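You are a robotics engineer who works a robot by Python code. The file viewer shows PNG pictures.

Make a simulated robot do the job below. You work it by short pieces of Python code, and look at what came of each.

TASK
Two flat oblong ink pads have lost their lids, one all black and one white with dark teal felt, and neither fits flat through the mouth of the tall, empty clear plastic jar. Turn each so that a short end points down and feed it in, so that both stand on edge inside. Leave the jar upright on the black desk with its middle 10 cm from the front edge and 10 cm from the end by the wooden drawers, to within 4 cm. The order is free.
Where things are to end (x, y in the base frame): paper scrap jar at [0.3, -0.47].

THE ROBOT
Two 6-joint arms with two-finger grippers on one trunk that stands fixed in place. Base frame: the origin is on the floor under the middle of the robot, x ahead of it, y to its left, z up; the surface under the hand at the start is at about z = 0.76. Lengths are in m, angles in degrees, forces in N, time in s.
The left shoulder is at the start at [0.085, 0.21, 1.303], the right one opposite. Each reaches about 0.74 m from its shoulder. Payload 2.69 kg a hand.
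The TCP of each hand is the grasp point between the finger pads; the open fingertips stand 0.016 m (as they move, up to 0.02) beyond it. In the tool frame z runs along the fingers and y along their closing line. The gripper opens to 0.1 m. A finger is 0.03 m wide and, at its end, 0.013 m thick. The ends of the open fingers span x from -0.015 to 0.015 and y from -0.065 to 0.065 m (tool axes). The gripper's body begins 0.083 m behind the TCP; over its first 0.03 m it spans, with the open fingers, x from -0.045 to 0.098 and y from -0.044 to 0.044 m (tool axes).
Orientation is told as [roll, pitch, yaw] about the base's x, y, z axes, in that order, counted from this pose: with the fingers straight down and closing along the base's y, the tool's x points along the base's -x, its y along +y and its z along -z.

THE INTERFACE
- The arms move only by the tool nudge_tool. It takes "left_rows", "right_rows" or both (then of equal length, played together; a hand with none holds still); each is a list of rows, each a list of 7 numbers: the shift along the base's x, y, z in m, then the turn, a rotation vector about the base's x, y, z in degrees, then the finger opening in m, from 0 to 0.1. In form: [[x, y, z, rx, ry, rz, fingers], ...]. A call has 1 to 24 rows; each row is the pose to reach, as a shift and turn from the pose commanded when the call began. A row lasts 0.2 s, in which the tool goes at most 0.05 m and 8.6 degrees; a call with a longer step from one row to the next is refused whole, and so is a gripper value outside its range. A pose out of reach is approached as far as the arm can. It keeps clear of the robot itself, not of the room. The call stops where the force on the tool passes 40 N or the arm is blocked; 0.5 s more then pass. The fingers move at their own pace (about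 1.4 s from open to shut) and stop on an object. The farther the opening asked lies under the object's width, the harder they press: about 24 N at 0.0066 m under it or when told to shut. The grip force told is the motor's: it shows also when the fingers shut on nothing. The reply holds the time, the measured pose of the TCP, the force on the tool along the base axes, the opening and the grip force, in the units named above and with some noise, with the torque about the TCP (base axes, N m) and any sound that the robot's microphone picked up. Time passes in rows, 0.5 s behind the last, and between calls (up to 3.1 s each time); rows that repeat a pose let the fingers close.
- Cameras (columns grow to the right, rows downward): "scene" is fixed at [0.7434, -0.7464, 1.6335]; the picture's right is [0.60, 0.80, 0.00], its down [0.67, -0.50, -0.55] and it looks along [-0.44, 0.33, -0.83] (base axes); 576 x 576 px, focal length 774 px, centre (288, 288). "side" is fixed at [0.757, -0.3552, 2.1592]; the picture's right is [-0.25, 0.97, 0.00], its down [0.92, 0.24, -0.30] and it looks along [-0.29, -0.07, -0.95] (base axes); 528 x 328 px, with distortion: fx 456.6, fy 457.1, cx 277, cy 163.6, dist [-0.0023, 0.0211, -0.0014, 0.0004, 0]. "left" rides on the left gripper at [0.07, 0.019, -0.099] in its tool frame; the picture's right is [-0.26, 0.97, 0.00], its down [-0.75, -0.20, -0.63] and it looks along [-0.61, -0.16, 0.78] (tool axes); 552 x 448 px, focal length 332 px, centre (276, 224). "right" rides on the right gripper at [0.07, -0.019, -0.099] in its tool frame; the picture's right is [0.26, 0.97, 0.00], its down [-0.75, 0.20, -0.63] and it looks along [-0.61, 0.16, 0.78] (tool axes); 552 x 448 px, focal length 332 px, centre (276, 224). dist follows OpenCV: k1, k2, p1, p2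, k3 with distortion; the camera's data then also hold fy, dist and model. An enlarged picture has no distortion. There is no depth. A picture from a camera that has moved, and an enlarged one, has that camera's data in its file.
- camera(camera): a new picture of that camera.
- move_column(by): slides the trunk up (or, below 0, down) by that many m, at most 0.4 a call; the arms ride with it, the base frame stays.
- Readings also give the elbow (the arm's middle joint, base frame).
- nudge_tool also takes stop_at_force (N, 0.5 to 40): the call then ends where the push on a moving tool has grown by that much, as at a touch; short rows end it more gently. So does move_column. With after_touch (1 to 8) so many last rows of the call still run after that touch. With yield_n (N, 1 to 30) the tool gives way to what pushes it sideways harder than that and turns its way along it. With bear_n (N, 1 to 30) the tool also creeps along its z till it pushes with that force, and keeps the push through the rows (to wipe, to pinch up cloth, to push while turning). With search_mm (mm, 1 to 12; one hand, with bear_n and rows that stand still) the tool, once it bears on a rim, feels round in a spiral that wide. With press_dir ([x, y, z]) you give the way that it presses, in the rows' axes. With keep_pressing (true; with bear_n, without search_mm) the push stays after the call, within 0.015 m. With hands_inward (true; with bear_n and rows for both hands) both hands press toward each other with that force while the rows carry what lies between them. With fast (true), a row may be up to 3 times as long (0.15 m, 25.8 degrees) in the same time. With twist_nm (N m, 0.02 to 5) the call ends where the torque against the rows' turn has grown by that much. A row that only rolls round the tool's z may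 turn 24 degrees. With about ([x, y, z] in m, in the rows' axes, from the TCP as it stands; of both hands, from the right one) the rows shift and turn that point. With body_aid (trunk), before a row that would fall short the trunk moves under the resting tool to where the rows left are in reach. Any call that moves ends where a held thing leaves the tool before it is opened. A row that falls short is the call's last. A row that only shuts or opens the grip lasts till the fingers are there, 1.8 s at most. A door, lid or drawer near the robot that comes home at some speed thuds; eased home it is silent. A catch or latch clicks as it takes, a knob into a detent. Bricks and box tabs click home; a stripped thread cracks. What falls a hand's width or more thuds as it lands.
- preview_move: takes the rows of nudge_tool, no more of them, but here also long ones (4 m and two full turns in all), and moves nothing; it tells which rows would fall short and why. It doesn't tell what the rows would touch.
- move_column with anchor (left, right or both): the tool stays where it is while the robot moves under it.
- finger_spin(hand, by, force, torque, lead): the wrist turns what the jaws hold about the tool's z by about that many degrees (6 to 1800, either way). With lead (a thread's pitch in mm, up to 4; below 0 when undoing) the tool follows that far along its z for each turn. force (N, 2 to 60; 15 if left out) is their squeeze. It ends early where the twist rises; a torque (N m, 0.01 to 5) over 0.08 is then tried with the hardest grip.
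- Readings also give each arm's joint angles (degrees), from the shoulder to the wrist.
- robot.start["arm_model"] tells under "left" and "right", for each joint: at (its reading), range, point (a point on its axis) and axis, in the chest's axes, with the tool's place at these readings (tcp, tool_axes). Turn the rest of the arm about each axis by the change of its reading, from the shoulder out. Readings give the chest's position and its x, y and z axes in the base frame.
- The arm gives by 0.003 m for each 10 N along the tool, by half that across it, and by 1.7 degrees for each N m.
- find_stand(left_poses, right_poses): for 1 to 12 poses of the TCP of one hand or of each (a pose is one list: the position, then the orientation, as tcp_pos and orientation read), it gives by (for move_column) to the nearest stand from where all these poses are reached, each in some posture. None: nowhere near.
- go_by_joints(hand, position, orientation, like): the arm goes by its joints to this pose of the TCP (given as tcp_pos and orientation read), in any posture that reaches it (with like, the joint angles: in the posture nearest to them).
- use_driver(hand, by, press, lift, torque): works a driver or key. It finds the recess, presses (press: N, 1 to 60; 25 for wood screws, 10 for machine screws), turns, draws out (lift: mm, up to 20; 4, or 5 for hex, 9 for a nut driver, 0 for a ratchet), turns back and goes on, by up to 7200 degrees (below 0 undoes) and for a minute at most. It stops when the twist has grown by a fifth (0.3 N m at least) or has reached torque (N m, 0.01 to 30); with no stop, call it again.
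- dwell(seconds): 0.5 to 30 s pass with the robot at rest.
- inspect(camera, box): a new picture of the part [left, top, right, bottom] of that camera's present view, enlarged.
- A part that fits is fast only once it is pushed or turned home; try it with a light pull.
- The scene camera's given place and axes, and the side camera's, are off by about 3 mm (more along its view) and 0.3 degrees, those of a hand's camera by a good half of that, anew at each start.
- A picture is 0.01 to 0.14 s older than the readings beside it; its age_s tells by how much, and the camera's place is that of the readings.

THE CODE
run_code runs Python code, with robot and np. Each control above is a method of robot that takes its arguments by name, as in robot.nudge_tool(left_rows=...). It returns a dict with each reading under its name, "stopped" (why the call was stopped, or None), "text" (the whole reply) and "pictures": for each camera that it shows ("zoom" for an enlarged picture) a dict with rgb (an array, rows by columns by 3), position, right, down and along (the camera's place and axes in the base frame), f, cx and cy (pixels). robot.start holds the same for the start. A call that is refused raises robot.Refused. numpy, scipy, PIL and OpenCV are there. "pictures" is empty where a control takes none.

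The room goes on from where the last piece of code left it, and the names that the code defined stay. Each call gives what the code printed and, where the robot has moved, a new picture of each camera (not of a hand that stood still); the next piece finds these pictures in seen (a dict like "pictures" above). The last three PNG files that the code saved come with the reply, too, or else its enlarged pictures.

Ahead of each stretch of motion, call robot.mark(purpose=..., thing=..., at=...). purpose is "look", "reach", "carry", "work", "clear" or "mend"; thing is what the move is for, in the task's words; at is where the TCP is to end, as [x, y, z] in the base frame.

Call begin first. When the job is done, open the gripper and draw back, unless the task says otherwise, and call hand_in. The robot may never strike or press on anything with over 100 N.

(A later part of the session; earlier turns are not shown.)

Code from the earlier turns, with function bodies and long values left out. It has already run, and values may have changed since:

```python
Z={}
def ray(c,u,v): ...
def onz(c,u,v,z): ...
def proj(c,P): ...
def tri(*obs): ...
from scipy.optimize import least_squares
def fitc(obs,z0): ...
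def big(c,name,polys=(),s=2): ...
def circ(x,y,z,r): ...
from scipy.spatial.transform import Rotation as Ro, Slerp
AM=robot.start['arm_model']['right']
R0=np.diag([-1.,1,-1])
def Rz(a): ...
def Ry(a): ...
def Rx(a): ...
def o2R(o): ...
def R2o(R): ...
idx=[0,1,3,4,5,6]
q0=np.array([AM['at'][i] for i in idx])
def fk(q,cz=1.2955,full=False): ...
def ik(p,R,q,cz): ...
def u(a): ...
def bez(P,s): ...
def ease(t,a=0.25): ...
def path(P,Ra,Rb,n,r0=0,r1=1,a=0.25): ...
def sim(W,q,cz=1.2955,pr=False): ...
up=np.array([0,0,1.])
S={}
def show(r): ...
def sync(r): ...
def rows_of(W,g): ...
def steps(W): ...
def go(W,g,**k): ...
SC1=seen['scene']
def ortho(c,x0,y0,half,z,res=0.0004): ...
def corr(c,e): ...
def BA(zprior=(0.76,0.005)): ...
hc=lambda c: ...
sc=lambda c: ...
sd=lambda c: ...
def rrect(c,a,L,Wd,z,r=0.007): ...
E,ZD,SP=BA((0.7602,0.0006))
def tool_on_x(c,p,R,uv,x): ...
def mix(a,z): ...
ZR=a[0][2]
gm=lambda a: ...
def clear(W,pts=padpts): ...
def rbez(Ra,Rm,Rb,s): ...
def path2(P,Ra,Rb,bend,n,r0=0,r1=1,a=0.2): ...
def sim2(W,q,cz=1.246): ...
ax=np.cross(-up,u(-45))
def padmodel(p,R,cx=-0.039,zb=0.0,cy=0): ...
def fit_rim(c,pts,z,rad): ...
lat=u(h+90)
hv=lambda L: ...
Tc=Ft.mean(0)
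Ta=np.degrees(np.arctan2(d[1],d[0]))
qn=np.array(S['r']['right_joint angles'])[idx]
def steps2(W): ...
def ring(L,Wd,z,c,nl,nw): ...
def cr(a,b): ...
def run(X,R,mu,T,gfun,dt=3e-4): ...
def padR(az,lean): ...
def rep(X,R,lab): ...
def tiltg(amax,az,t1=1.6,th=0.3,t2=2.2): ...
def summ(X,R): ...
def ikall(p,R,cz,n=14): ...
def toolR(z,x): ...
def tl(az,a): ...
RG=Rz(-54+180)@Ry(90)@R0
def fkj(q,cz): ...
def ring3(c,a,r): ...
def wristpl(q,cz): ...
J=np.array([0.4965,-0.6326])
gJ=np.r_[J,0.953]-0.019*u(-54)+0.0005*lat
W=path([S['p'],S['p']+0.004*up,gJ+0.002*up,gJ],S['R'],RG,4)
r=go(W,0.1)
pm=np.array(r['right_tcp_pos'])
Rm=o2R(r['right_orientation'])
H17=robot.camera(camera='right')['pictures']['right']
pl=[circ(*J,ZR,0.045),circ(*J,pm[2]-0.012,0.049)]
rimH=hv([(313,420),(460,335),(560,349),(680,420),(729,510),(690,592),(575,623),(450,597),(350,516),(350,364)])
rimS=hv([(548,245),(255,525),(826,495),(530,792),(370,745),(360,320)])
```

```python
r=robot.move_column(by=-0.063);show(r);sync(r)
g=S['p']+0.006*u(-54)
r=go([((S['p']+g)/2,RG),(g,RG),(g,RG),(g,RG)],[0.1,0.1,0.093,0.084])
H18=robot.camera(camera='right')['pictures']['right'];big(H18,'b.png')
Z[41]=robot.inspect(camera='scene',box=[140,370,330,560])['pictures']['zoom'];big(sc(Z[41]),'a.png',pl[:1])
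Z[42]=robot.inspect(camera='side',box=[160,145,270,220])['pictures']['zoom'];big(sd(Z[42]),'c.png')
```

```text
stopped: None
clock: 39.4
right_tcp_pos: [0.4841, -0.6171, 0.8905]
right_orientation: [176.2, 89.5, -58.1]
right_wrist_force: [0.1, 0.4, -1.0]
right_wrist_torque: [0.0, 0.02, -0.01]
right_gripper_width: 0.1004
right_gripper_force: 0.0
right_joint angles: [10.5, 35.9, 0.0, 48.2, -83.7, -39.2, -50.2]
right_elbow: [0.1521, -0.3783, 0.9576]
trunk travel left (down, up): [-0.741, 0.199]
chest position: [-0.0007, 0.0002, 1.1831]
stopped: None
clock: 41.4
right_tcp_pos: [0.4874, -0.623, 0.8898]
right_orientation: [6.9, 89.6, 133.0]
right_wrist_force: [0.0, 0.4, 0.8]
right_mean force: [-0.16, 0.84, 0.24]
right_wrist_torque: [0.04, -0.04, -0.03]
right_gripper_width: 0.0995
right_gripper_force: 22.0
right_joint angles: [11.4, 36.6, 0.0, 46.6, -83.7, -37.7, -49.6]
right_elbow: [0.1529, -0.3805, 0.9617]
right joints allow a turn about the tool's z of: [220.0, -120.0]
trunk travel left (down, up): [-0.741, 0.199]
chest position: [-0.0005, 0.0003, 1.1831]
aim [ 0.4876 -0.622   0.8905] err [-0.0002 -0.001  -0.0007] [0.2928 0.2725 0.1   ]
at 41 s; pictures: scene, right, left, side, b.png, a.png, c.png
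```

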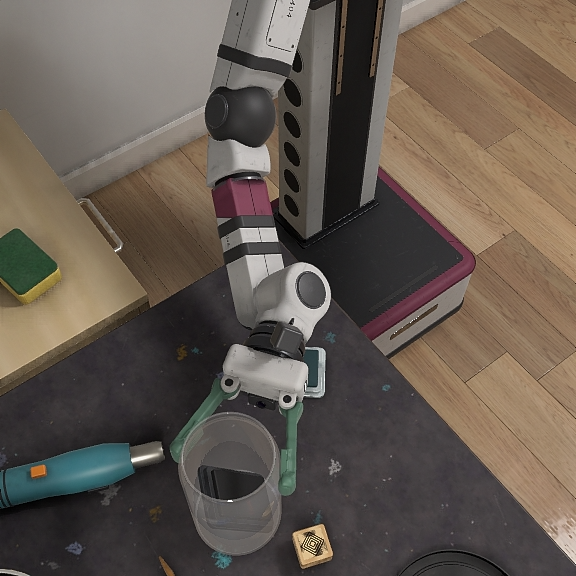

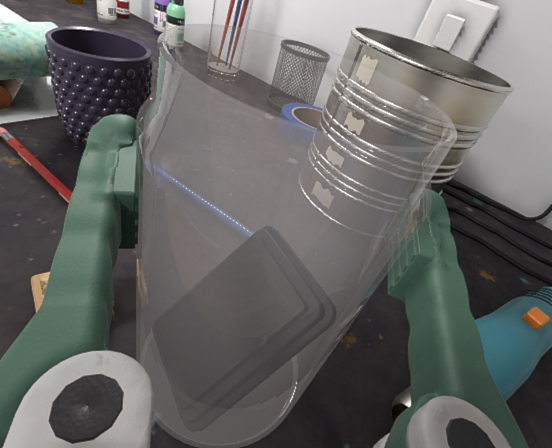

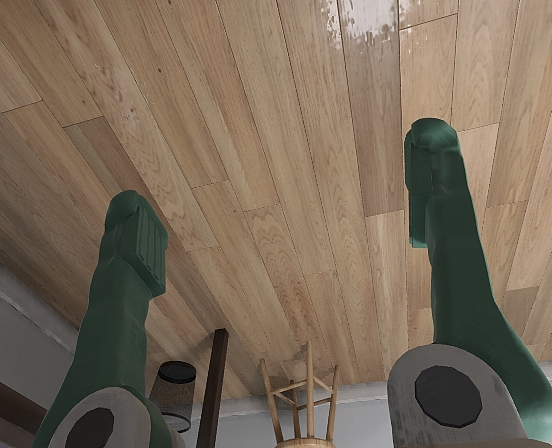

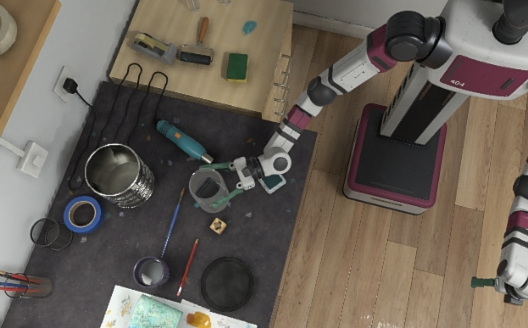

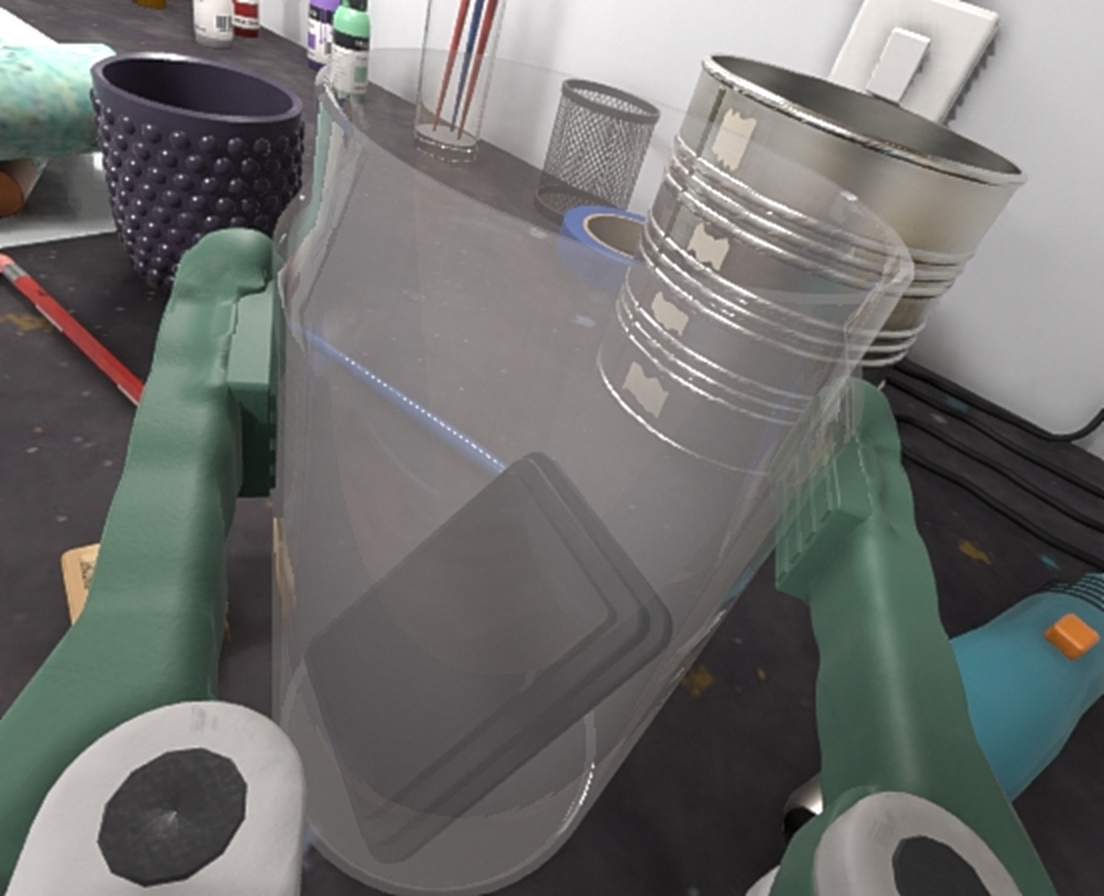

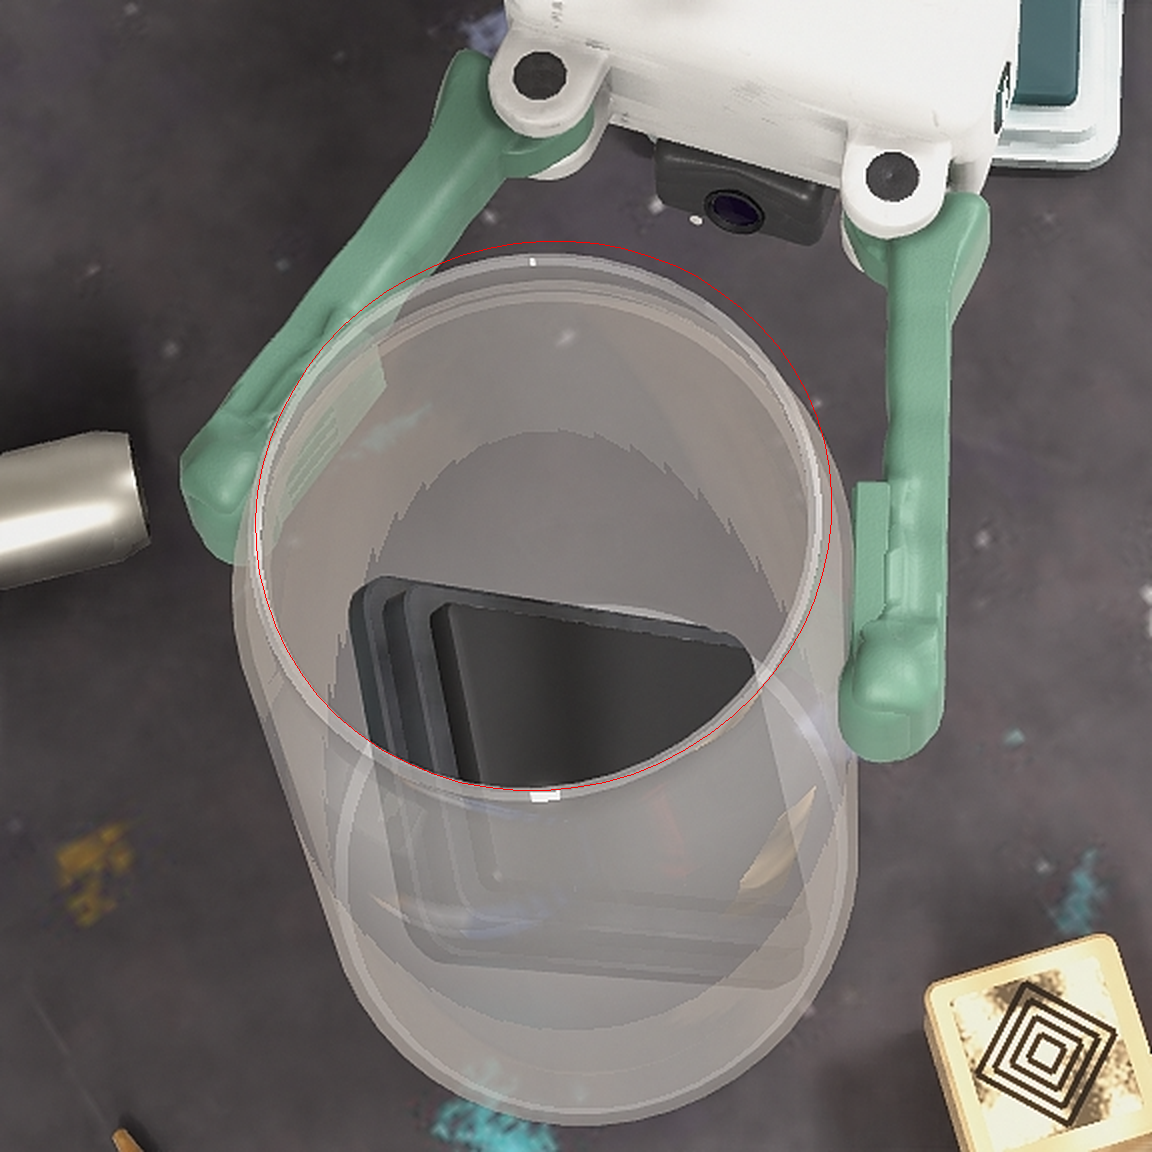

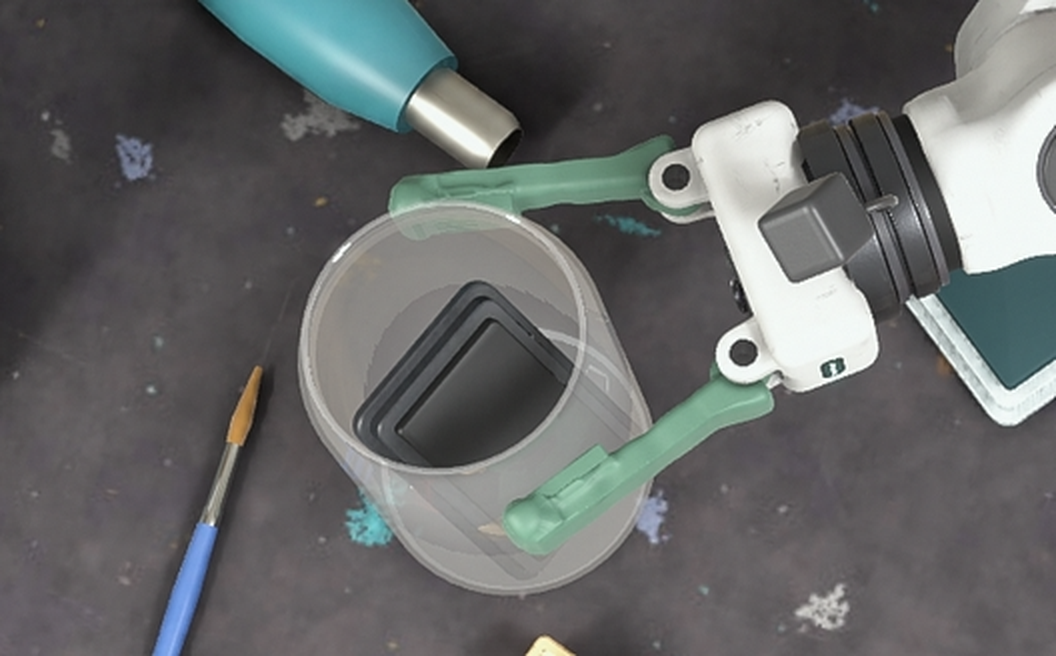

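```python
sync(S['r']);qn=np.array(S['r']['right_joint angles'])[idx];CZ=1.183
Jn=fit_rim(sc(Z[41]),hv([(548,253),(253,535),(824,503),(530,801)]),ZR,0.0448)[0]
off=S['R'].T@(np.r_[Jn,S['p'][2]]-S['p']);print(Jn,off);zg=S['p'][2];RGm=S['R'].copy()
jarpts=(np.vstack([circ(*Jn,z,0.05)[::4] for z in(ZD,0.82,ZR)])-S['p'])@S['R']
def segd(X,a,b):
    a=np.array(a);b=np.array(b);t=np.clip((X-a)@(b-a)/((b-a)@(b-a)),0,1);return np.linalg.norm(X-a-t[:,None]*(b-a),axis=1).min()
def armpts(q,cz):
    j=fkj(q,cz);p,a=j[4];return np.vstack([ring3(p+0.036*a,a,0.035),ring3(p-0.088*a,a,0.033)])
def chk(W,q):
    hg=9;lz=9;az_=9
    for p,R in W:
        X=jarpts@R.T+p;hg=min(hg,segd(X,[0.394,-0.671,0.783],[0.32,-0.775,0.785])-0.025);q=ik(p,R,q,CZ)[0];az_=min(az_,armpts(q,CZ)[:,2].min())
    print('heat gun gap',round(hg,3),'arm low',round(az_,3),'jar low',[round((jarpts@R.T+p)[:,2].min(),3) for p,R in W])
TG=np.array([0.289,-0.457])
pe=np.r_[TG,zg]-RG@off
robot.mark(purpose='carry',thing='clear plastic jar',at=[float(x) for x in pe])
RTl=tl(56,60)@RG;pm_=np.array([0.395,-0.525,0.96])
W=path([S['p'],S['p']+0.065*up,np.array([0.45,-0.58,0.965]),pm_],S['R'],RTl,15,0.2,1,0.22)
print(steps(W));sim2(W,qn,CZ);chk(W,qn)
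t=robot.preview_move(right_rows=rows_of(W,0.084))['text'];print(t);assert t.startswith('every row')
r=go(W,0.084)
H19=robot.camera(camera='right')['pictures']['right'];big(H19,'b.png')
Z[43]=robot.inspect(camera='scene',box=[110,240,350,470])['pictures']['zoom'];big(sc(Z[43]),'a.png')
```

```text
[ 0.4975 -0.6343] [ 0.0001 -0.0015  0.0151]
(np.float64(0.017760951820988875), np.float64(6.420036514409964))
  min [ -15.   36.   47.  -95.  -50. -106.] max [ 11.  38.  85. -71. -38. -50.] step [3. 0. 5. 4. 2. 6.] err 0.0
heat gun gap 0.027 arm low 0.805 jar low [np.float64(0.763), np.float64(0.77), np.float64(0.781), np.float64(0.792), np.float64(0.8), np.float64(0.806), np.float64(0.811), np.float64(0.817), np.float64(0.823), np.float64(0.829), np.float64(0.835), np.float64(0.842), np.float64(0.85), np.float64(0.855), np.float64(0.856)]
every row is in reach
stopped: None
clock: 44.7
right_tcp_pos: [0.3954, -0.5239, 0.9609]
right_orientation: [109.9, 30.2, -124.1]
right_wrist_force: [-0.6, 1.0, -1.3]
right_wrist_torque: [0.06, -0.04, -0.02]
right_gripper_width: 0.0995
right_gripper_force: 22.4
right_joint angles: [-14.4, 35.8, 0.0, 85.4, -94.3, -50.3, -106.9]
right_elbow: [0.0255, -0.3812, 0.9495]
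right joints allow a turn about the tool's z of: [280.0, -60.0]
trunk travel left (down, up): [-0.741, 0.199]
chest position: [-0.0004, -0.0, 1.1831]
aim [ 0.395 -0.525  0.96 ] err [0.0004 0.0011 0.0009] [ 0.2142 -0.0403 -0.0498]
at 45 s; pictures: scene, right, side, b.png, a.png
```

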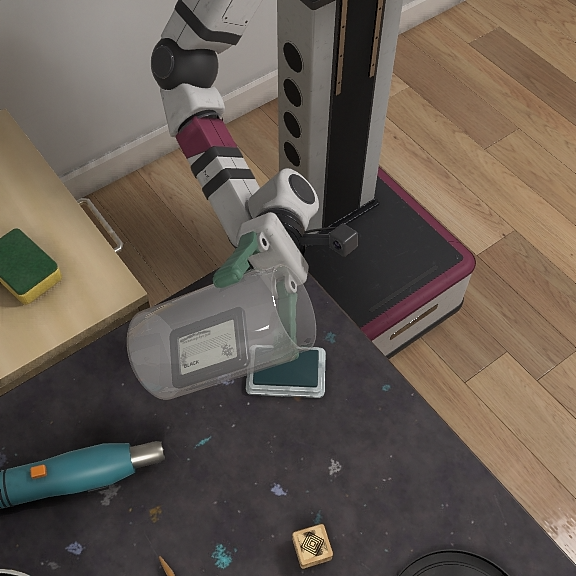

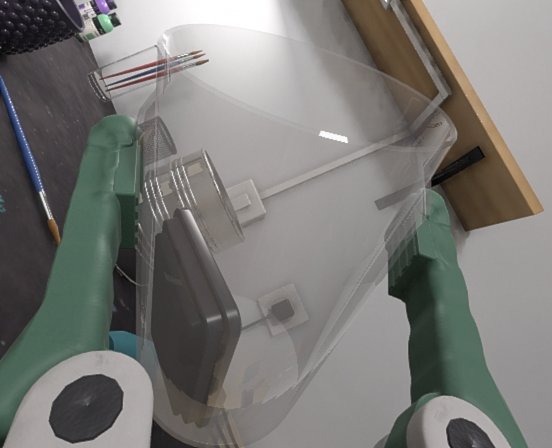

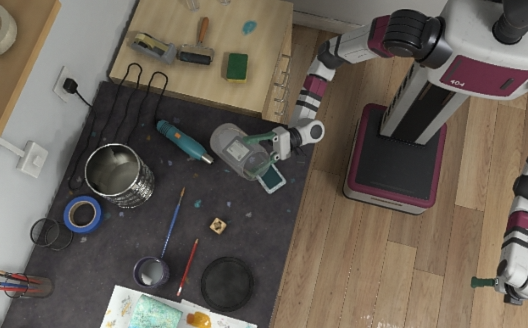

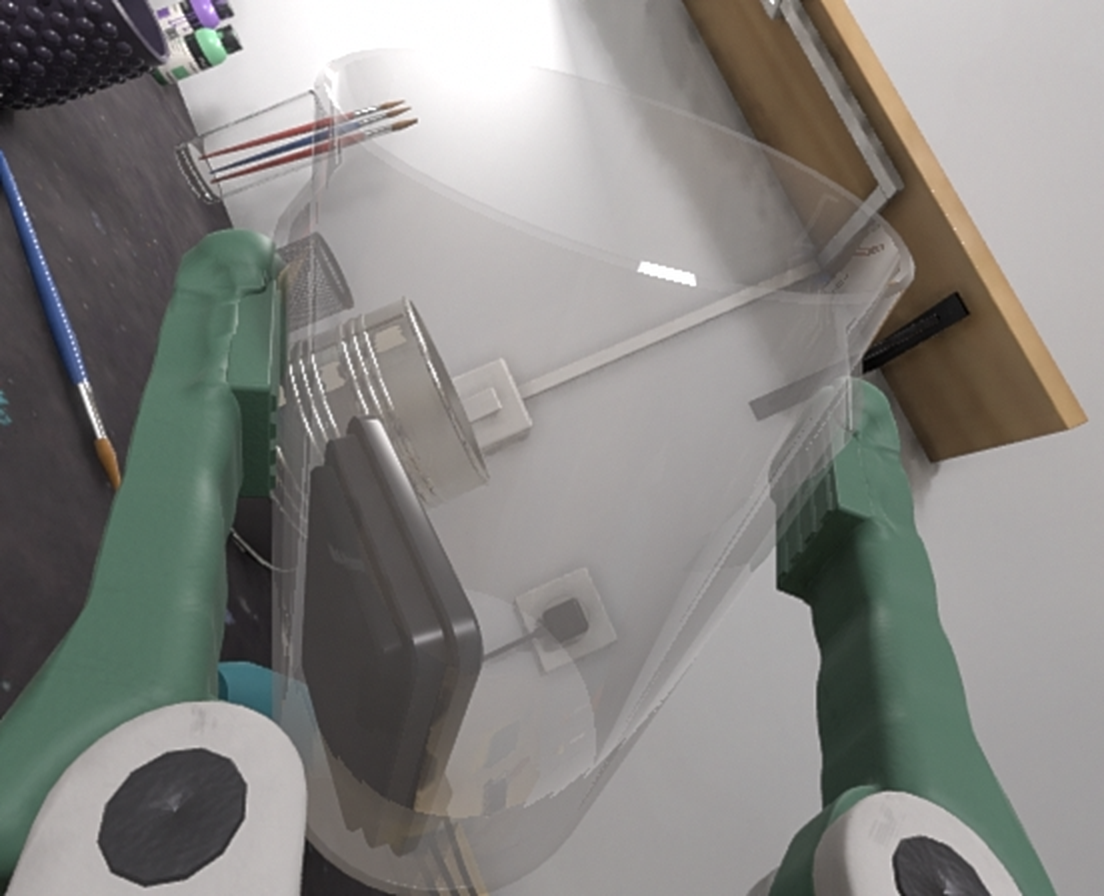

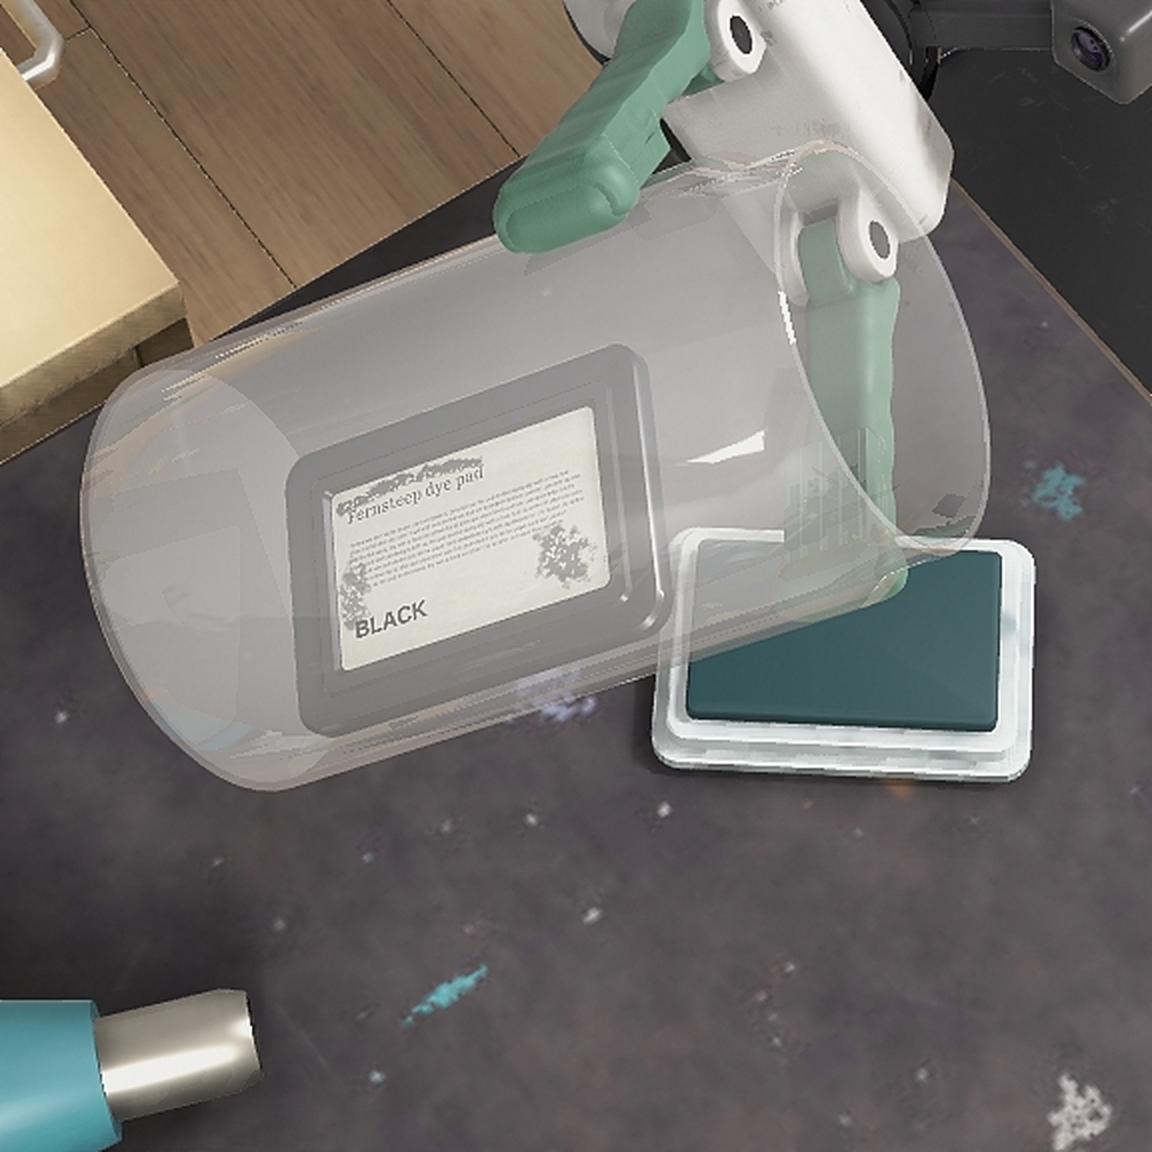

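```python
qn=np.array(S['r']['right_joint angles'])[idx]
n=20;W=[];p0_=S['p'].copy()
sm=lambda t:(lambda t:t*t*(3-2*t))(np.clip(t,0,1))
for i in range(1,n+1):
    t=i/n;xy=p0_[:2]+(pe[:2]-p0_[:2])*sm(t/0.68);z=p0_[2]+(zg+0.004-p0_[2])*sm((t-0.2)/0.8)
    W.append((np.r_[xy,z],tl(56,60*(1-sm(t))**1.25)@RG))
print(steps(W));sim2(W,qn,CZ);chk(W,qn)
tealpts=np.vstack([rrect(Tc,Ta,.098,.068,0.776),[Tc]]);
def tealgap(W):
    m=9
    for p,R in W:
        L=(jarpts@R.T+p-Tc)@Rz(Ta);m=min(m,np.linalg.norm(np.maximum(np.c_[np.abs(L[:,0])-.049,np.abs(L[:,1])-.034,L[:,2]],0),axis=1).min())
    return m
print('teal gap',tealgap(W));assert tealgap(W)>0.008
t=robot.preview_move(right_rows=rows_of(W,0.084))['text'];print(t);assert t.startswith('every row')
r=go(W,0.084)
r=go([(S['p']-z*up,RG) for z in (0.001,0.0022,0.0034,0.0046,0.0058,0.007)],0.084,stop_at_force=2.5)
H20=robot.camera(camera='right')['pictures']['right'];big(H20,'b.png')
Z[44]=robot.inspect(camera='scene',box=[180,210,370,400])['pictures']['zoom'];big(sc(Z[44]),'a.png')
```

```text
(np.float64(0.015887786528931695), np.float64(4.857323866708704))
  min [ -34.   12.   85.  -95.  -54. -107.] max [-14.  36. 108. -91. -49. -68.] step [2. 3. 3. 1. 1. 4.] err 0.0
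heat gun gap 0.068 arm low 0.8 jar low [np.float64(0.855), np.float64(0.853), np.float64(0.85), np.float64(0.845), np.float64(0.84), np.float64(0.833), np.float64(0.825), np.float64(0.818), np.float64(0.81), np.float64(0.803), np.float64(0.796), np.float64(0.79), np.float64(0.785), np.float64(0.78), np.float64(0.776), np.float64(0.772), np.float64(0.769), np.float64(0.767), np.float64(0.765), np.float64(0.764)]
teal gap 0.009305400813992367
every row is in reach
stopped: None
clock: 48.9
right_tcp_pos: [0.2804, -0.4446, 0.894]
right_orientation: [135.6, 89.9, -98.3]
right_wrist_force: [-0.3, -0.2, -2.2]
right_wrist_torque: [0.02, -0.03, 0.01]
right_gripper_width: 0.0995
right_gripper_force: 21.7
right_joint angles: [-33.0, 11.5, 0.0, 105.5, -91.7, -49.3, -68.3]
right_elbow: [-0.0733, -0.2599, 0.9322]
right joints allow a turn about the tool's z of: [240.0, -100.0]
trunk travel left (down, up): [-0.741, 0.199]
chest position: [-0.0003, 0.0001, 1.1831]
aim [ 0.2789 -0.4457  0.8938] err [0.0015 0.0011 0.0002] [-0.0989  0.0145  0.1   ]
stopped: stopped in row 6 (right hand): the force on the tool changed by as much as was asked; the commanded pose now lies on the row's line, as far along as the tool got
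clock: 50.6
right_tcp_pos: [0.2809, -0.4446, 0.8904]
right_orientation: [116.6, 89.9, -117.3]
right_wrist_force: [-0.1, 0.0, 1.0]
right_wrist_torque: [0.04, 0.04, 0.01]
right_gripper_width: 0.0995
right_gripper_force: 22.4
right_joint angles: [-32.9, 11.6, 0.0, 104.4, -92.5, -49.3, -67.1]
right_elbow: [-0.0733, -0.2599, 0.9322]
right joints allow a turn about the tool's z of: [240.0, -100.0]
trunk travel left (down, up): [-0.741, 0.199]
chest position: [-0.0007, 0.0004, 1.1831]
stopped in row 6 (right hand): the force on the tool changed by as much as was asked; the commanded pose now lies on the row's line, as far along as the tool got
aim [ 0.2809 -0.4446  0.8904] err [0. 0. 0.] [0. 0. 0.]
at 51 s; pictures: scene, right, side, b.png, a.png
```

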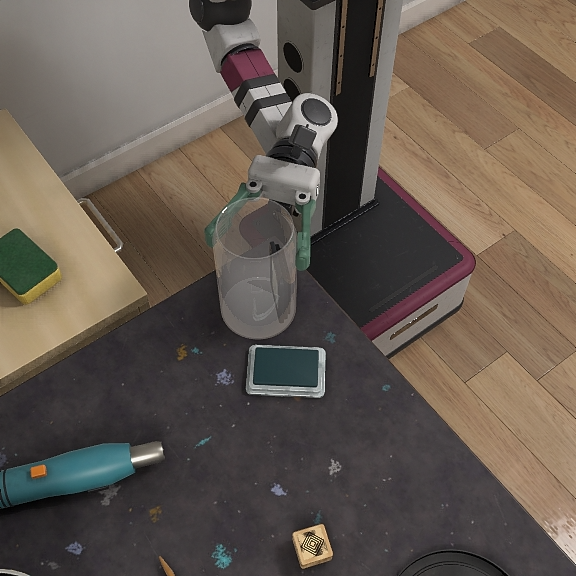

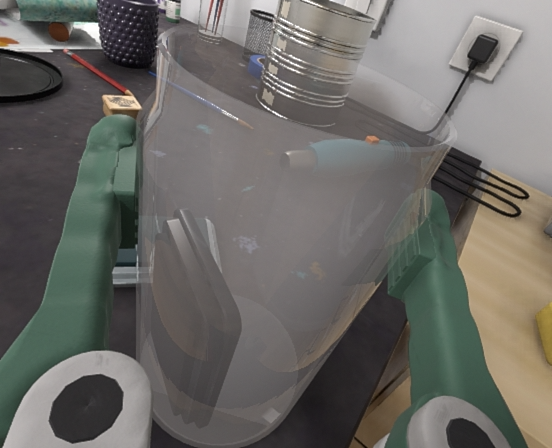

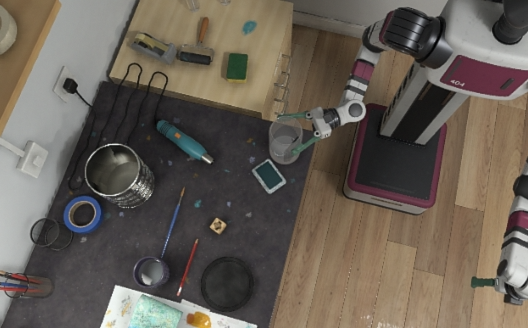

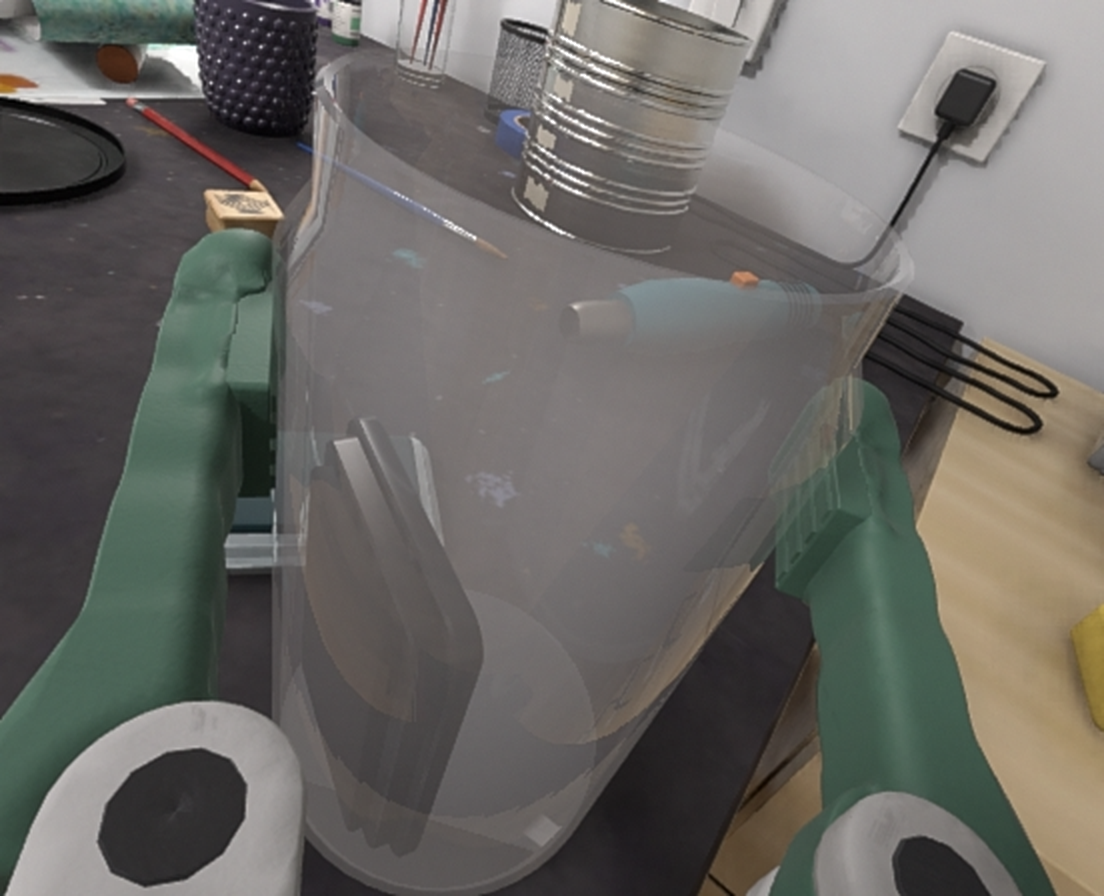

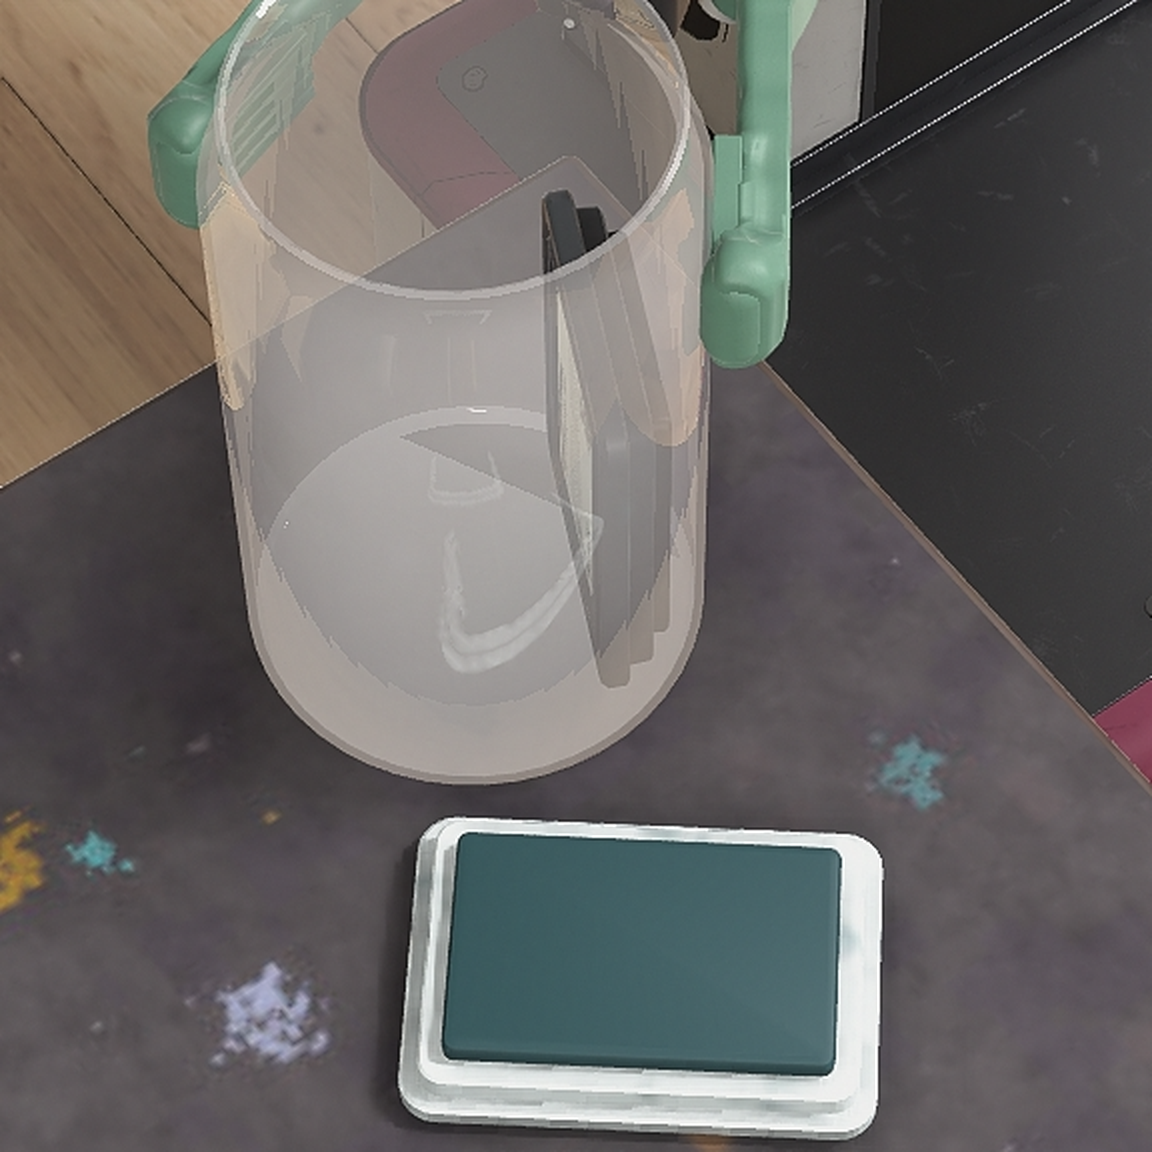

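```python
qn=np.array(S['r']['right_joint angles'])[idx]
J=(S['p']+S['R']@off)[:2];print('jar',J)
Ft=np.array([onz(sc(Z[44]),a/2,b/2,0.7757) for a,b in [(460,833),(841,849),(835,1066),(443,1050)]]);print(Ft.mean(0),Tc)
def camup(hd,el):return toolR(np.cos(np.radians(el))*u(hd)-np.sin(np.radians(el))*up,up)
def handpts(g):
    y0=g/2+(g-0.048)*0.12
    P=[[x,s*(y+dy),z] for x in(-.015,.015) for s in(1,-1) for dy in(-.002,.015) for y,z in[(y0,.019),(g/2,-.005),(g/4+.012,-.045)]]
    P+=[[x,y,z] for x in(-.027,.027) for y in(-.048,0,.048) for z in(-.085,-.12,-.16)]+[[-.045,y,-.083] for y in(-.02,.02)]+[[x,y,z] for x in(.06,.098) for y in(-.038,0) for z in(-.083,-.125)]
    return np.array(P)
EL=42;HD=-78
RP=camup(Ta-180,EL);RP2=camup(HD,EL)
tip=np.array([-0.013,0,0.0175])
pP=np.r_[Tc[:2],0.7757]-0.002*u(Ta)-RP@tip
Tc2=np.array([0.400,-0.3885,0.7757]);pP2=Tc2-0.002*u(HD+180)-RP2@tip
pb=S['p']-0.022*u(-54)+0.002*up
Wa=path([S['p'],pb],S['R'],RG,3)
Wb=path2([pb,pb-0.05*u(-54)+0.05*up,np.array([0.41,-0.32,0.93]),pP+[0.01,0.015,0.07],pP+0.006*up],RG,RP,[0,0,0],18,0.1,0.95)
print(steps2(Wb),[clear([w],handpts(0.1 if i<10 else 0.04))[0] for i,w in enumerate(Wb)]);q=sim2(Wa+Wb,qn,CZ)
Wd=path([pP,(pP+pP2)/2+[0.01,0,0],pP2],RP,RP2,12);q=sim2(Wd,q,CZ);print(clear(Wd,handpts(0.03)))
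RH=toolR(u(HD),-u(HD+90));pH=np.r_[Tc2[:2],0.768]+0.0457*u(HD+180)
We=path([pP2,pP2+0.02*up+0.03*u(HD+180),pH+0.04*u(HD+180)+0.03*up,pH+0.032*u(HD+180)],RP2,RH,17,0.1,1);print(steps2(We));q=sim2(We,q,CZ);q=sim2([(pH,RH)],q,CZ)
RV=Rz(-28)@R0;pU=pH+0.195*up
for b in(0,25,50):
    Wf=path2([pU,pU+[-0.02,-0.05,0.05],np.r_[J,1.06]+[0.02,0.01,0],np.r_[J,1.043]],RH,RV,ax*b,16);print(b,steps2(Wf));sim2(Wf,q,CZ+0.195)
print(robot.preview_move(right_rows=rows_of((Wa+Wb)[2::3]+Wd[3::4]+We[2::2]+[(pH,RH)],0.04))['text'])
```

```text
jar [ 0.291  -0.4559]
[ 0.3874 -0.4856  0.7757] [ 0.3874 -0.4854  0.7757]
(np.float64(0.023), np.float64(6.9)) [np.float64(0.0074), np.float64(0.0106), np.float64(0.01), np.float64(0.0063), np.float64(0.0012), np.float64(0.0), np.float64(0.0), np.float64(0.0), np.float64(0.0), np.float64(0.0), np.float64(0.0074), np.float64(0.0091), np.float64(0.0105), np.float64(0.0119), np.float64(0.0128), np.float64(0.0129), np.float64(0.0126), np.float64(0.0125)]
  min [ -37.  -13.   46.  -97. -112.  -97.] max [ 32.  20. 115. -20. -47. -59.] step [ 9.  6.  8.  9. 11.  8.] err 0.0
  min [   7.   -1.   46.  -48. -107. -100.] max [ 32.  20.  88. -20. -86. -59.] step [3. 2. 6. 4. 3. 5.] err 0.0
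(np.float64(0.0185), np.float64(0.7732))
(np.float64(0.009), np.float64(8.5))
  min [  -3.  -13.   32. -103.  -92. -100.] max [ 13.  -1.  90. -48. -67.  45.] step [ 4.  2.  9.  7.  5. 14.] err 0.0
  min [  13.   -9.   32. -100.  -92.   44.] max [ 13.  -6.  34. -98. -88.  45.] step [0. 4. 1. 2. 3. 1.] err 0.0
0 (np.float64(0.018), np.float64(7.6))
  min [ -15.   -6.   34.  -98. -115.    1.] max [ 13.  67. 124.  64. -82.  52.] step [ 5. 14. 12. 25. 11. 16.] err 15.6
25 (np.float64(0.018), np.float64(9.3))
  min [ -15.   -6.   34.  -98. -115.    9.] max [ 13.  67. 127.  64. -79.  52.] step [ 4. 15. 11. 24. 12. 14.] err 3.4
50 (np.float64(0.018), np.float64(11.5))
  min [ -15.   -6.   34.  -99. -112.   17.] max [ 13.  67. 128.  64. -75.  53.] step [ 4. 18. 10. 30. 12. 17.] err 0.0
right hand would fall short: row 3, 4, 14, 15, 16, 17, 18 (row 3: the arm would meet the robot's body; short by 0.017 m and 6.0 degrees; another posture of the arm reaches the last pose; with body_aid the robot looks for a place from which the rows are in reach)
at 51 s; pictures: scene, side
```

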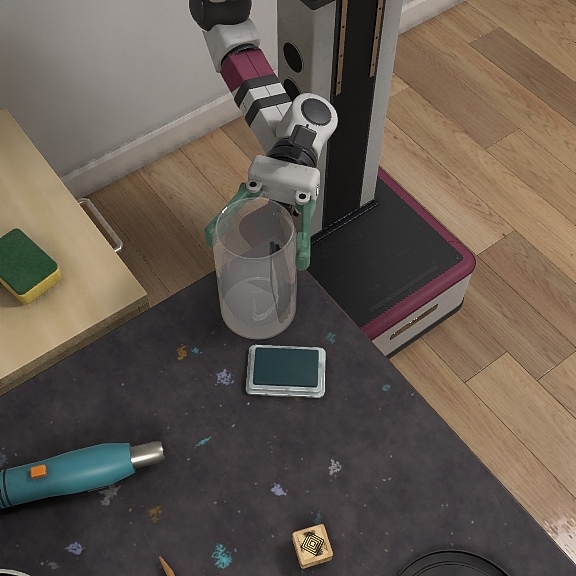

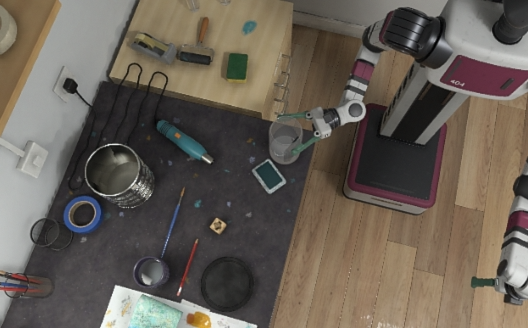

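```python
def fs(W):
    r=robot.find_stand(right_poses=[[*map(float,p),*map(float,R2o(R))] for p,R in W]);return r['text']
import warnings;warnings.filterwarnings('ignore')
via=[(pb,RG),(pb+0.07*up,RG),(np.array([0.38,-0.47,0.96]),camup(-90,20)),(pP,RP),(pP2,RP2)]
for x in (0.40,0.46,0.52):
  for hd in (-50,-65,-78):
    for el in (0,12):
        R=toolR(np.cos(np.radians(el))*u(hd)-np.sin(np.radians(el))*up,-u(hd+90));p=np.array([x,-0.3885,0.768])+0.0457*u(hd+180)
        pre=p+0.03*u(hd+180)
        q,e=ik(pre,R,np.array([13,-6,40,-98,-88,45.]),CZ)
        t=robot.preview_move(right_rows=rows_of(via+[(pre,R),(p,R)],0.04))['text']
        print(x,hd,el,q.round(0),round(e),t[:150])
```

```text
0.4 -50 0 [ -15.   -4.   66. -124.  -58.   48.] 0 every row is in reach
0.4 -50 12 [ -19.   -7.   78. -110.  -46.   30.] 0 every row is in reach
0.4 -65 0 [  -3.   -8.   52. -113.  -75.   42.] 0 every row is in reach
0.4 -65 12 [  -7.  -11.   67. -103.  -65.   27.] 0 right hand would fall short: row 6 (row 6: the arm would meet the robot's body; short by 0.009 m and 10.0 degrees; another posture of the arm reaches 
0.4 -78 0 [  13.   -9.   33. -100.  -91.   44.] 0 every row is in reach
0.4 -78 12 [  6. -12.  52. -94. -82.  30.] 0 right hand would fall short: row 6 (row 6: the arm would meet the robot's body; short by 0.011 m and 13.0 degrees; another posture of the arm reaches 
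0.46 -50 0 [  -4.   -2.   55. -120.  -60.   45.] 0 every row is in reach
0.46 -50 12 [  -7.   -5.   69. -104.  -49.   27.] 0 every row is in reach
0.46 -65 0 [  12.   -6.   36. -108.  -79.   44.] 0 every row is in reach
0.46 -65 12 [  6.  -8.  54. -98. -69.  28.] 0 every row is in reach
0.46 -78 0 [ 33.  -7.   2. -91. -91.  57.] 6 right hand would fall short: row 6, 7 (row 6: joint 3 at its end (1 is at the shoulder); short by 0.005 m and 3.0 degrees; another posture of the arm 
0.46 -78 12 [ 22.  -8.  32. -87. -85.  36.] 0 every row is in reach
0.52 -50 0 [  10.   -0.   40. -116.  -63.   47.] 0 every row is in reach
0.52 -50 12 [   5.   -3.   56. -100.  -52.   27.] 0 every row is in reach
0.52 -65 0 [  33.   -3.    2. -102.  -82.   58.] 4 right hand would fall short: row 7 (row 7: joint 3 at its end (1 is at the shoulder); short by 0.021 m and 1.0 degrees; another posture of the arm rea
0.52 -65 12 [ 21.  -5.  34. -93. -71.  34.] 0 every row is in reach
0.52 -78 0 [ 38.  -5.   2. -90. -84.  52.] 31 right hand would fall short: row 6, 7 (row 6: joint 3 at its end (1 is at the shoulder); short by 0.025 m and 19.0 degrees; the last pose is in reach 
0.52 -78 12 [ 41.  -5.   2. -80. -80.  49.] 11 right hand would fall short: row 6, 7 (row 6: joint 3 at its end (1 is at the shoulder); short by 0.011 m and 7.0 degrees; the last pose is in reach w
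at 51 s; pictures: scene, side
```

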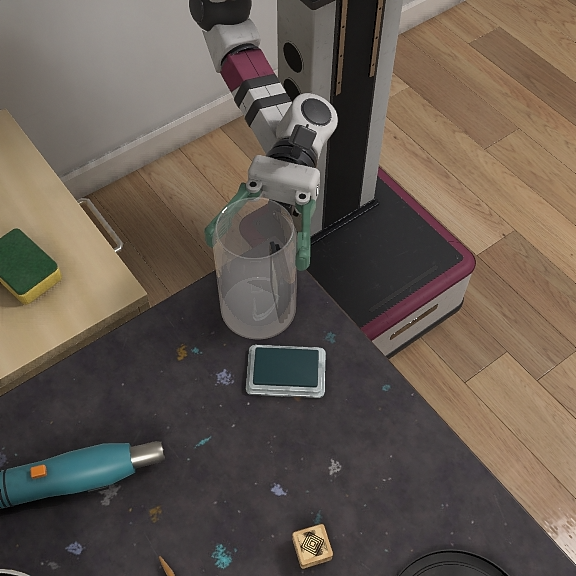

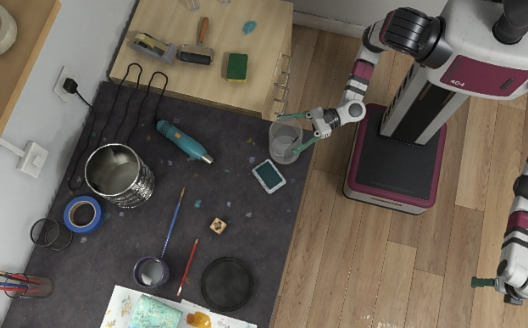

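```python
def dense(g):
    P=handpts(g);F=P[:24].reshape(-1,3,3);ex=[F[:,0]*.5+F[:,1]*.5,F[:,1]*.5+F[:,2]*.5,F[:,2]*[1,.95,1.45]];return np.vstack([P,*ex])
pb=S['p']-0.016*u(-54)+0.003*up
Wa=[(S['p'].copy(),RG),(S['p']-0.006*u(-54),RG),(pb,RG)]
n=20;gs=np.interp(np.arange(n),[0,6,13,n],[0.1,0.1,0.03,0.03])
Wb=path2([pb,pb-0.012*u(-54)+0.12*up,np.array([0.31,-0.46,1.03]),np.array([0.42,-0.49,0.97]),pP+[0.012,-0.006,0.06],pP+0.005*up],RG,RP,[0,0,0],n,0.15,0.92,0.15)
print(steps2(Wa+Wb),[float(clear([w],dense(gs[max(i-2,0)]))[0]) for i,w in enumerate(Wb)]);q=sim2(Wa+Wb,qn,CZ)
qq=qn;m=[]
for p,R in Wb:
    qq=ik(p,R,qq,CZ)[0];X=armpts(qq,CZ);m.append(round(float(np.hypot(np.maximum(np.hypot(*(X[:,:2]-J).T)-.049,0),np.maximum(X[:,2]-ZR,0)).min()),3))
print('wrist-jar',m)
print(robot.preview_move(right_rows=rows_of(Wa+Wb,0.1))['text'])
HD=-70;RP2=camup(HD,EL);Tc2=np.array([0.44,-0.3865,0.7757]);pP2=Tc2-0.002*u(HD+180)-RP2@tip
Wd=path([pP,(pP+pP2)/2+[0.004,0,0],pP2],RP,RP2,13);q=sim2(Wd,q,CZ);print(steps2(Wd),clear(Wd,dense(0.03)))
RH=toolR(u(HD),-u(HD+90));pH=np.r_[Tc2[:2],0.768]+0.0457*u(HD+180);pre=pH+0.029*u(HD+180)
We=path([pP2,pP2+0.04*up,pH+0.05*up,pre+0.005*u(HD+180)+0.045*up,pre],RP2,RH,20,0.05,0.85);print(steps2(We));q=sim2(We,q,CZ)
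print(robot.preview_move(right_rows=rows_of((Wa+Wb)[2::5]+Wd[4::4]+We[4:],0.04))['text'])
```

```text
(np.float64(0.023), np.float64(6.5)) [0.0052, 0.0056, 0.0064, 0.01, 0.0228, 0.0297, 0.0299, 0.026, 0.018, 0.0069, 0.0, 0.0, 0.0028, 0.0143, 0.0226, 0.028, 0.0247, 0.0212, 0.0192, 0.0185]
  min [ -36.    5.   46.  -95. -113. -113.] max [ 32.  20. 127. -20. -48. -58.] step [ 8.  3.  8.  6. 10. 11.] err 0.0
wrist-jar [0.153, 0.154, 0.155, 0.15, 0.146, 0.144, 0.142, 0.141, 0.143, 0.146, 0.146, 0.143, 0.141, 0.139, 0.137, 0.135, 0.131, 0.127, 0.125, 0.124]
every row is in reach
  min [  10.    1.   45.  -45. -107. -104.] max [ 32.  20.  84. -20. -80. -58.] step [2. 2. 5. 4. 4. 5.] err 0.0
(np.float64(0.012), np.float64(6.1)) (np.float64(0.019), np.float64(0.7732))
(np.float64(0.008), np.float64(8.1))
  min [  -1.   -9.   33. -106.  -84. -105.] max [ 13.   1.  88. -45. -60.  44.] step [ 3.  2.  7.  7.  5. 14.] err 0.0
every row is in reach
at 51 s; pictures: scene, side
```

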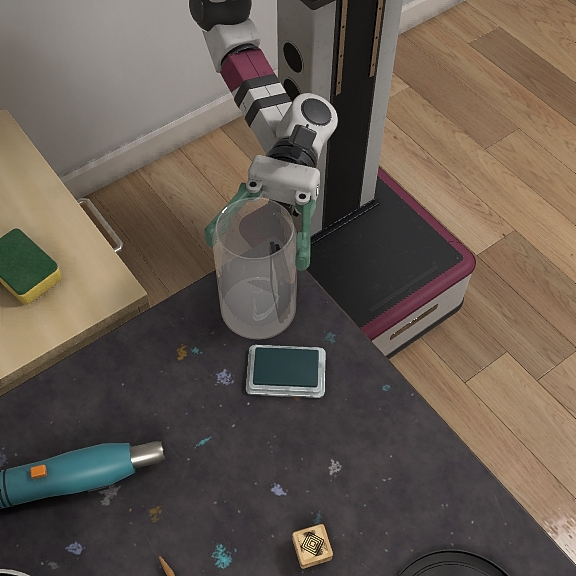

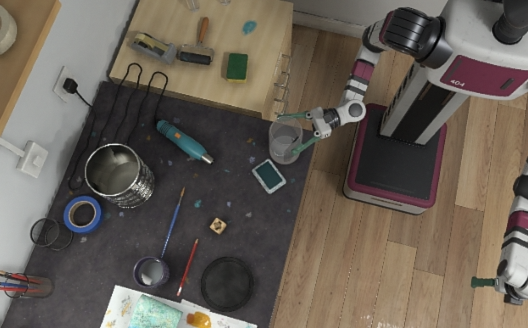

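```python
n=21;gs=np.interp(np.arange(n),[0,4,9,n],[0.1,0.1,0.03,0.03])
best=None
for P3,P4,r1 in [([0.47,-0.49,1.01],[0.025,-0.012,0.07],1.0),([0.49,-0.51,1.0],[0.025,-0.018,0.06],1.0),([0.49,-0.47,1.0],[0.02,-0.01,0.06],1.0)]:
    W=path2([pb,pb-0.012*u(-54)+0.12*up,np.array([0.31,-0.46,1.02]),np.array(P3),pP+P4,pP+0.005*up],RG,RP,[0,0,0],n,0.15,r1,0.15)
    c=[float(clear([w],dense(gs[max(i-2,0)]))[0]) for i,w in enumerate(W)]
    print(steps2(Wa+W),c);sim2(Wa+W,qn,CZ)
    t=robot.preview_move(right_rows=rows_of(Wa+W,0.1))['text'];print(t)
    if t.startswith('every') and (best is None or min(c[5:])>best[0]+0.003):best=(min(c[5:]),W,P3)
print(best[0],best[2])
```

```text
(np.float64(0.025), np.float64(5.6)) [0.0052, 0.0056, 0.0064, 0.0065, 0.0205, 0.0299, 0.0335, 0.0345, 0.0319, 0.0258, 0.0212, 0.0265, 0.0337, 0.0392, 0.0423, 0.0433, 0.0395, 0.0323, 0.0247, 0.02, 0.0185]
  min [ -36.    5.   46.  -95. -108. -114.] max [ 32.  20. 127. -20. -48. -58.] step [ 8.  2.  8.  6.  9. 10.] err 0.0
every row is in reach
(np.float64(0.024), np.float64(5.6)) [0.0052, 0.0056, 0.0064, 0.0062, 0.02, 0.0289, 0.0318, 0.0321, 0.0286, 0.022, 0.0214, 0.03, 0.0401, 0.0449, 0.0484, 0.048, 0.0431, 0.0342, 0.0255, 0.0202, 0.0185]
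  min [ -36.    6.   46.  -95. -107. -113.] max [ 32.  20. 126. -20. -48. -58.] step [ 8.  2.  8.  6.  9. 10.] err 0.0
every row is in reach
(np.float64(0.024), np.float64(5.6)) [0.0052, 0.0056, 0.0065, 0.0061, 0.02, 0.0289, 0.0318, 0.0321, 0.0286, 0.0216, 0.0183, 0.0294, 0.0397, 0.0419, 0.0452, 0.044, 0.039, 0.0314, 0.024, 0.0198, 0.0185]
  min [ -36.    5.   46.  -95. -108. -114.] max [ 32.  20. 127. -20. -48. -58.] step [ 8.  2.  8.  6.  9. 10.] err 0.0
every row is in reach
0.0185 [0.47, -0.49, 1.01]
at 51 s; pictures: scene, side
```

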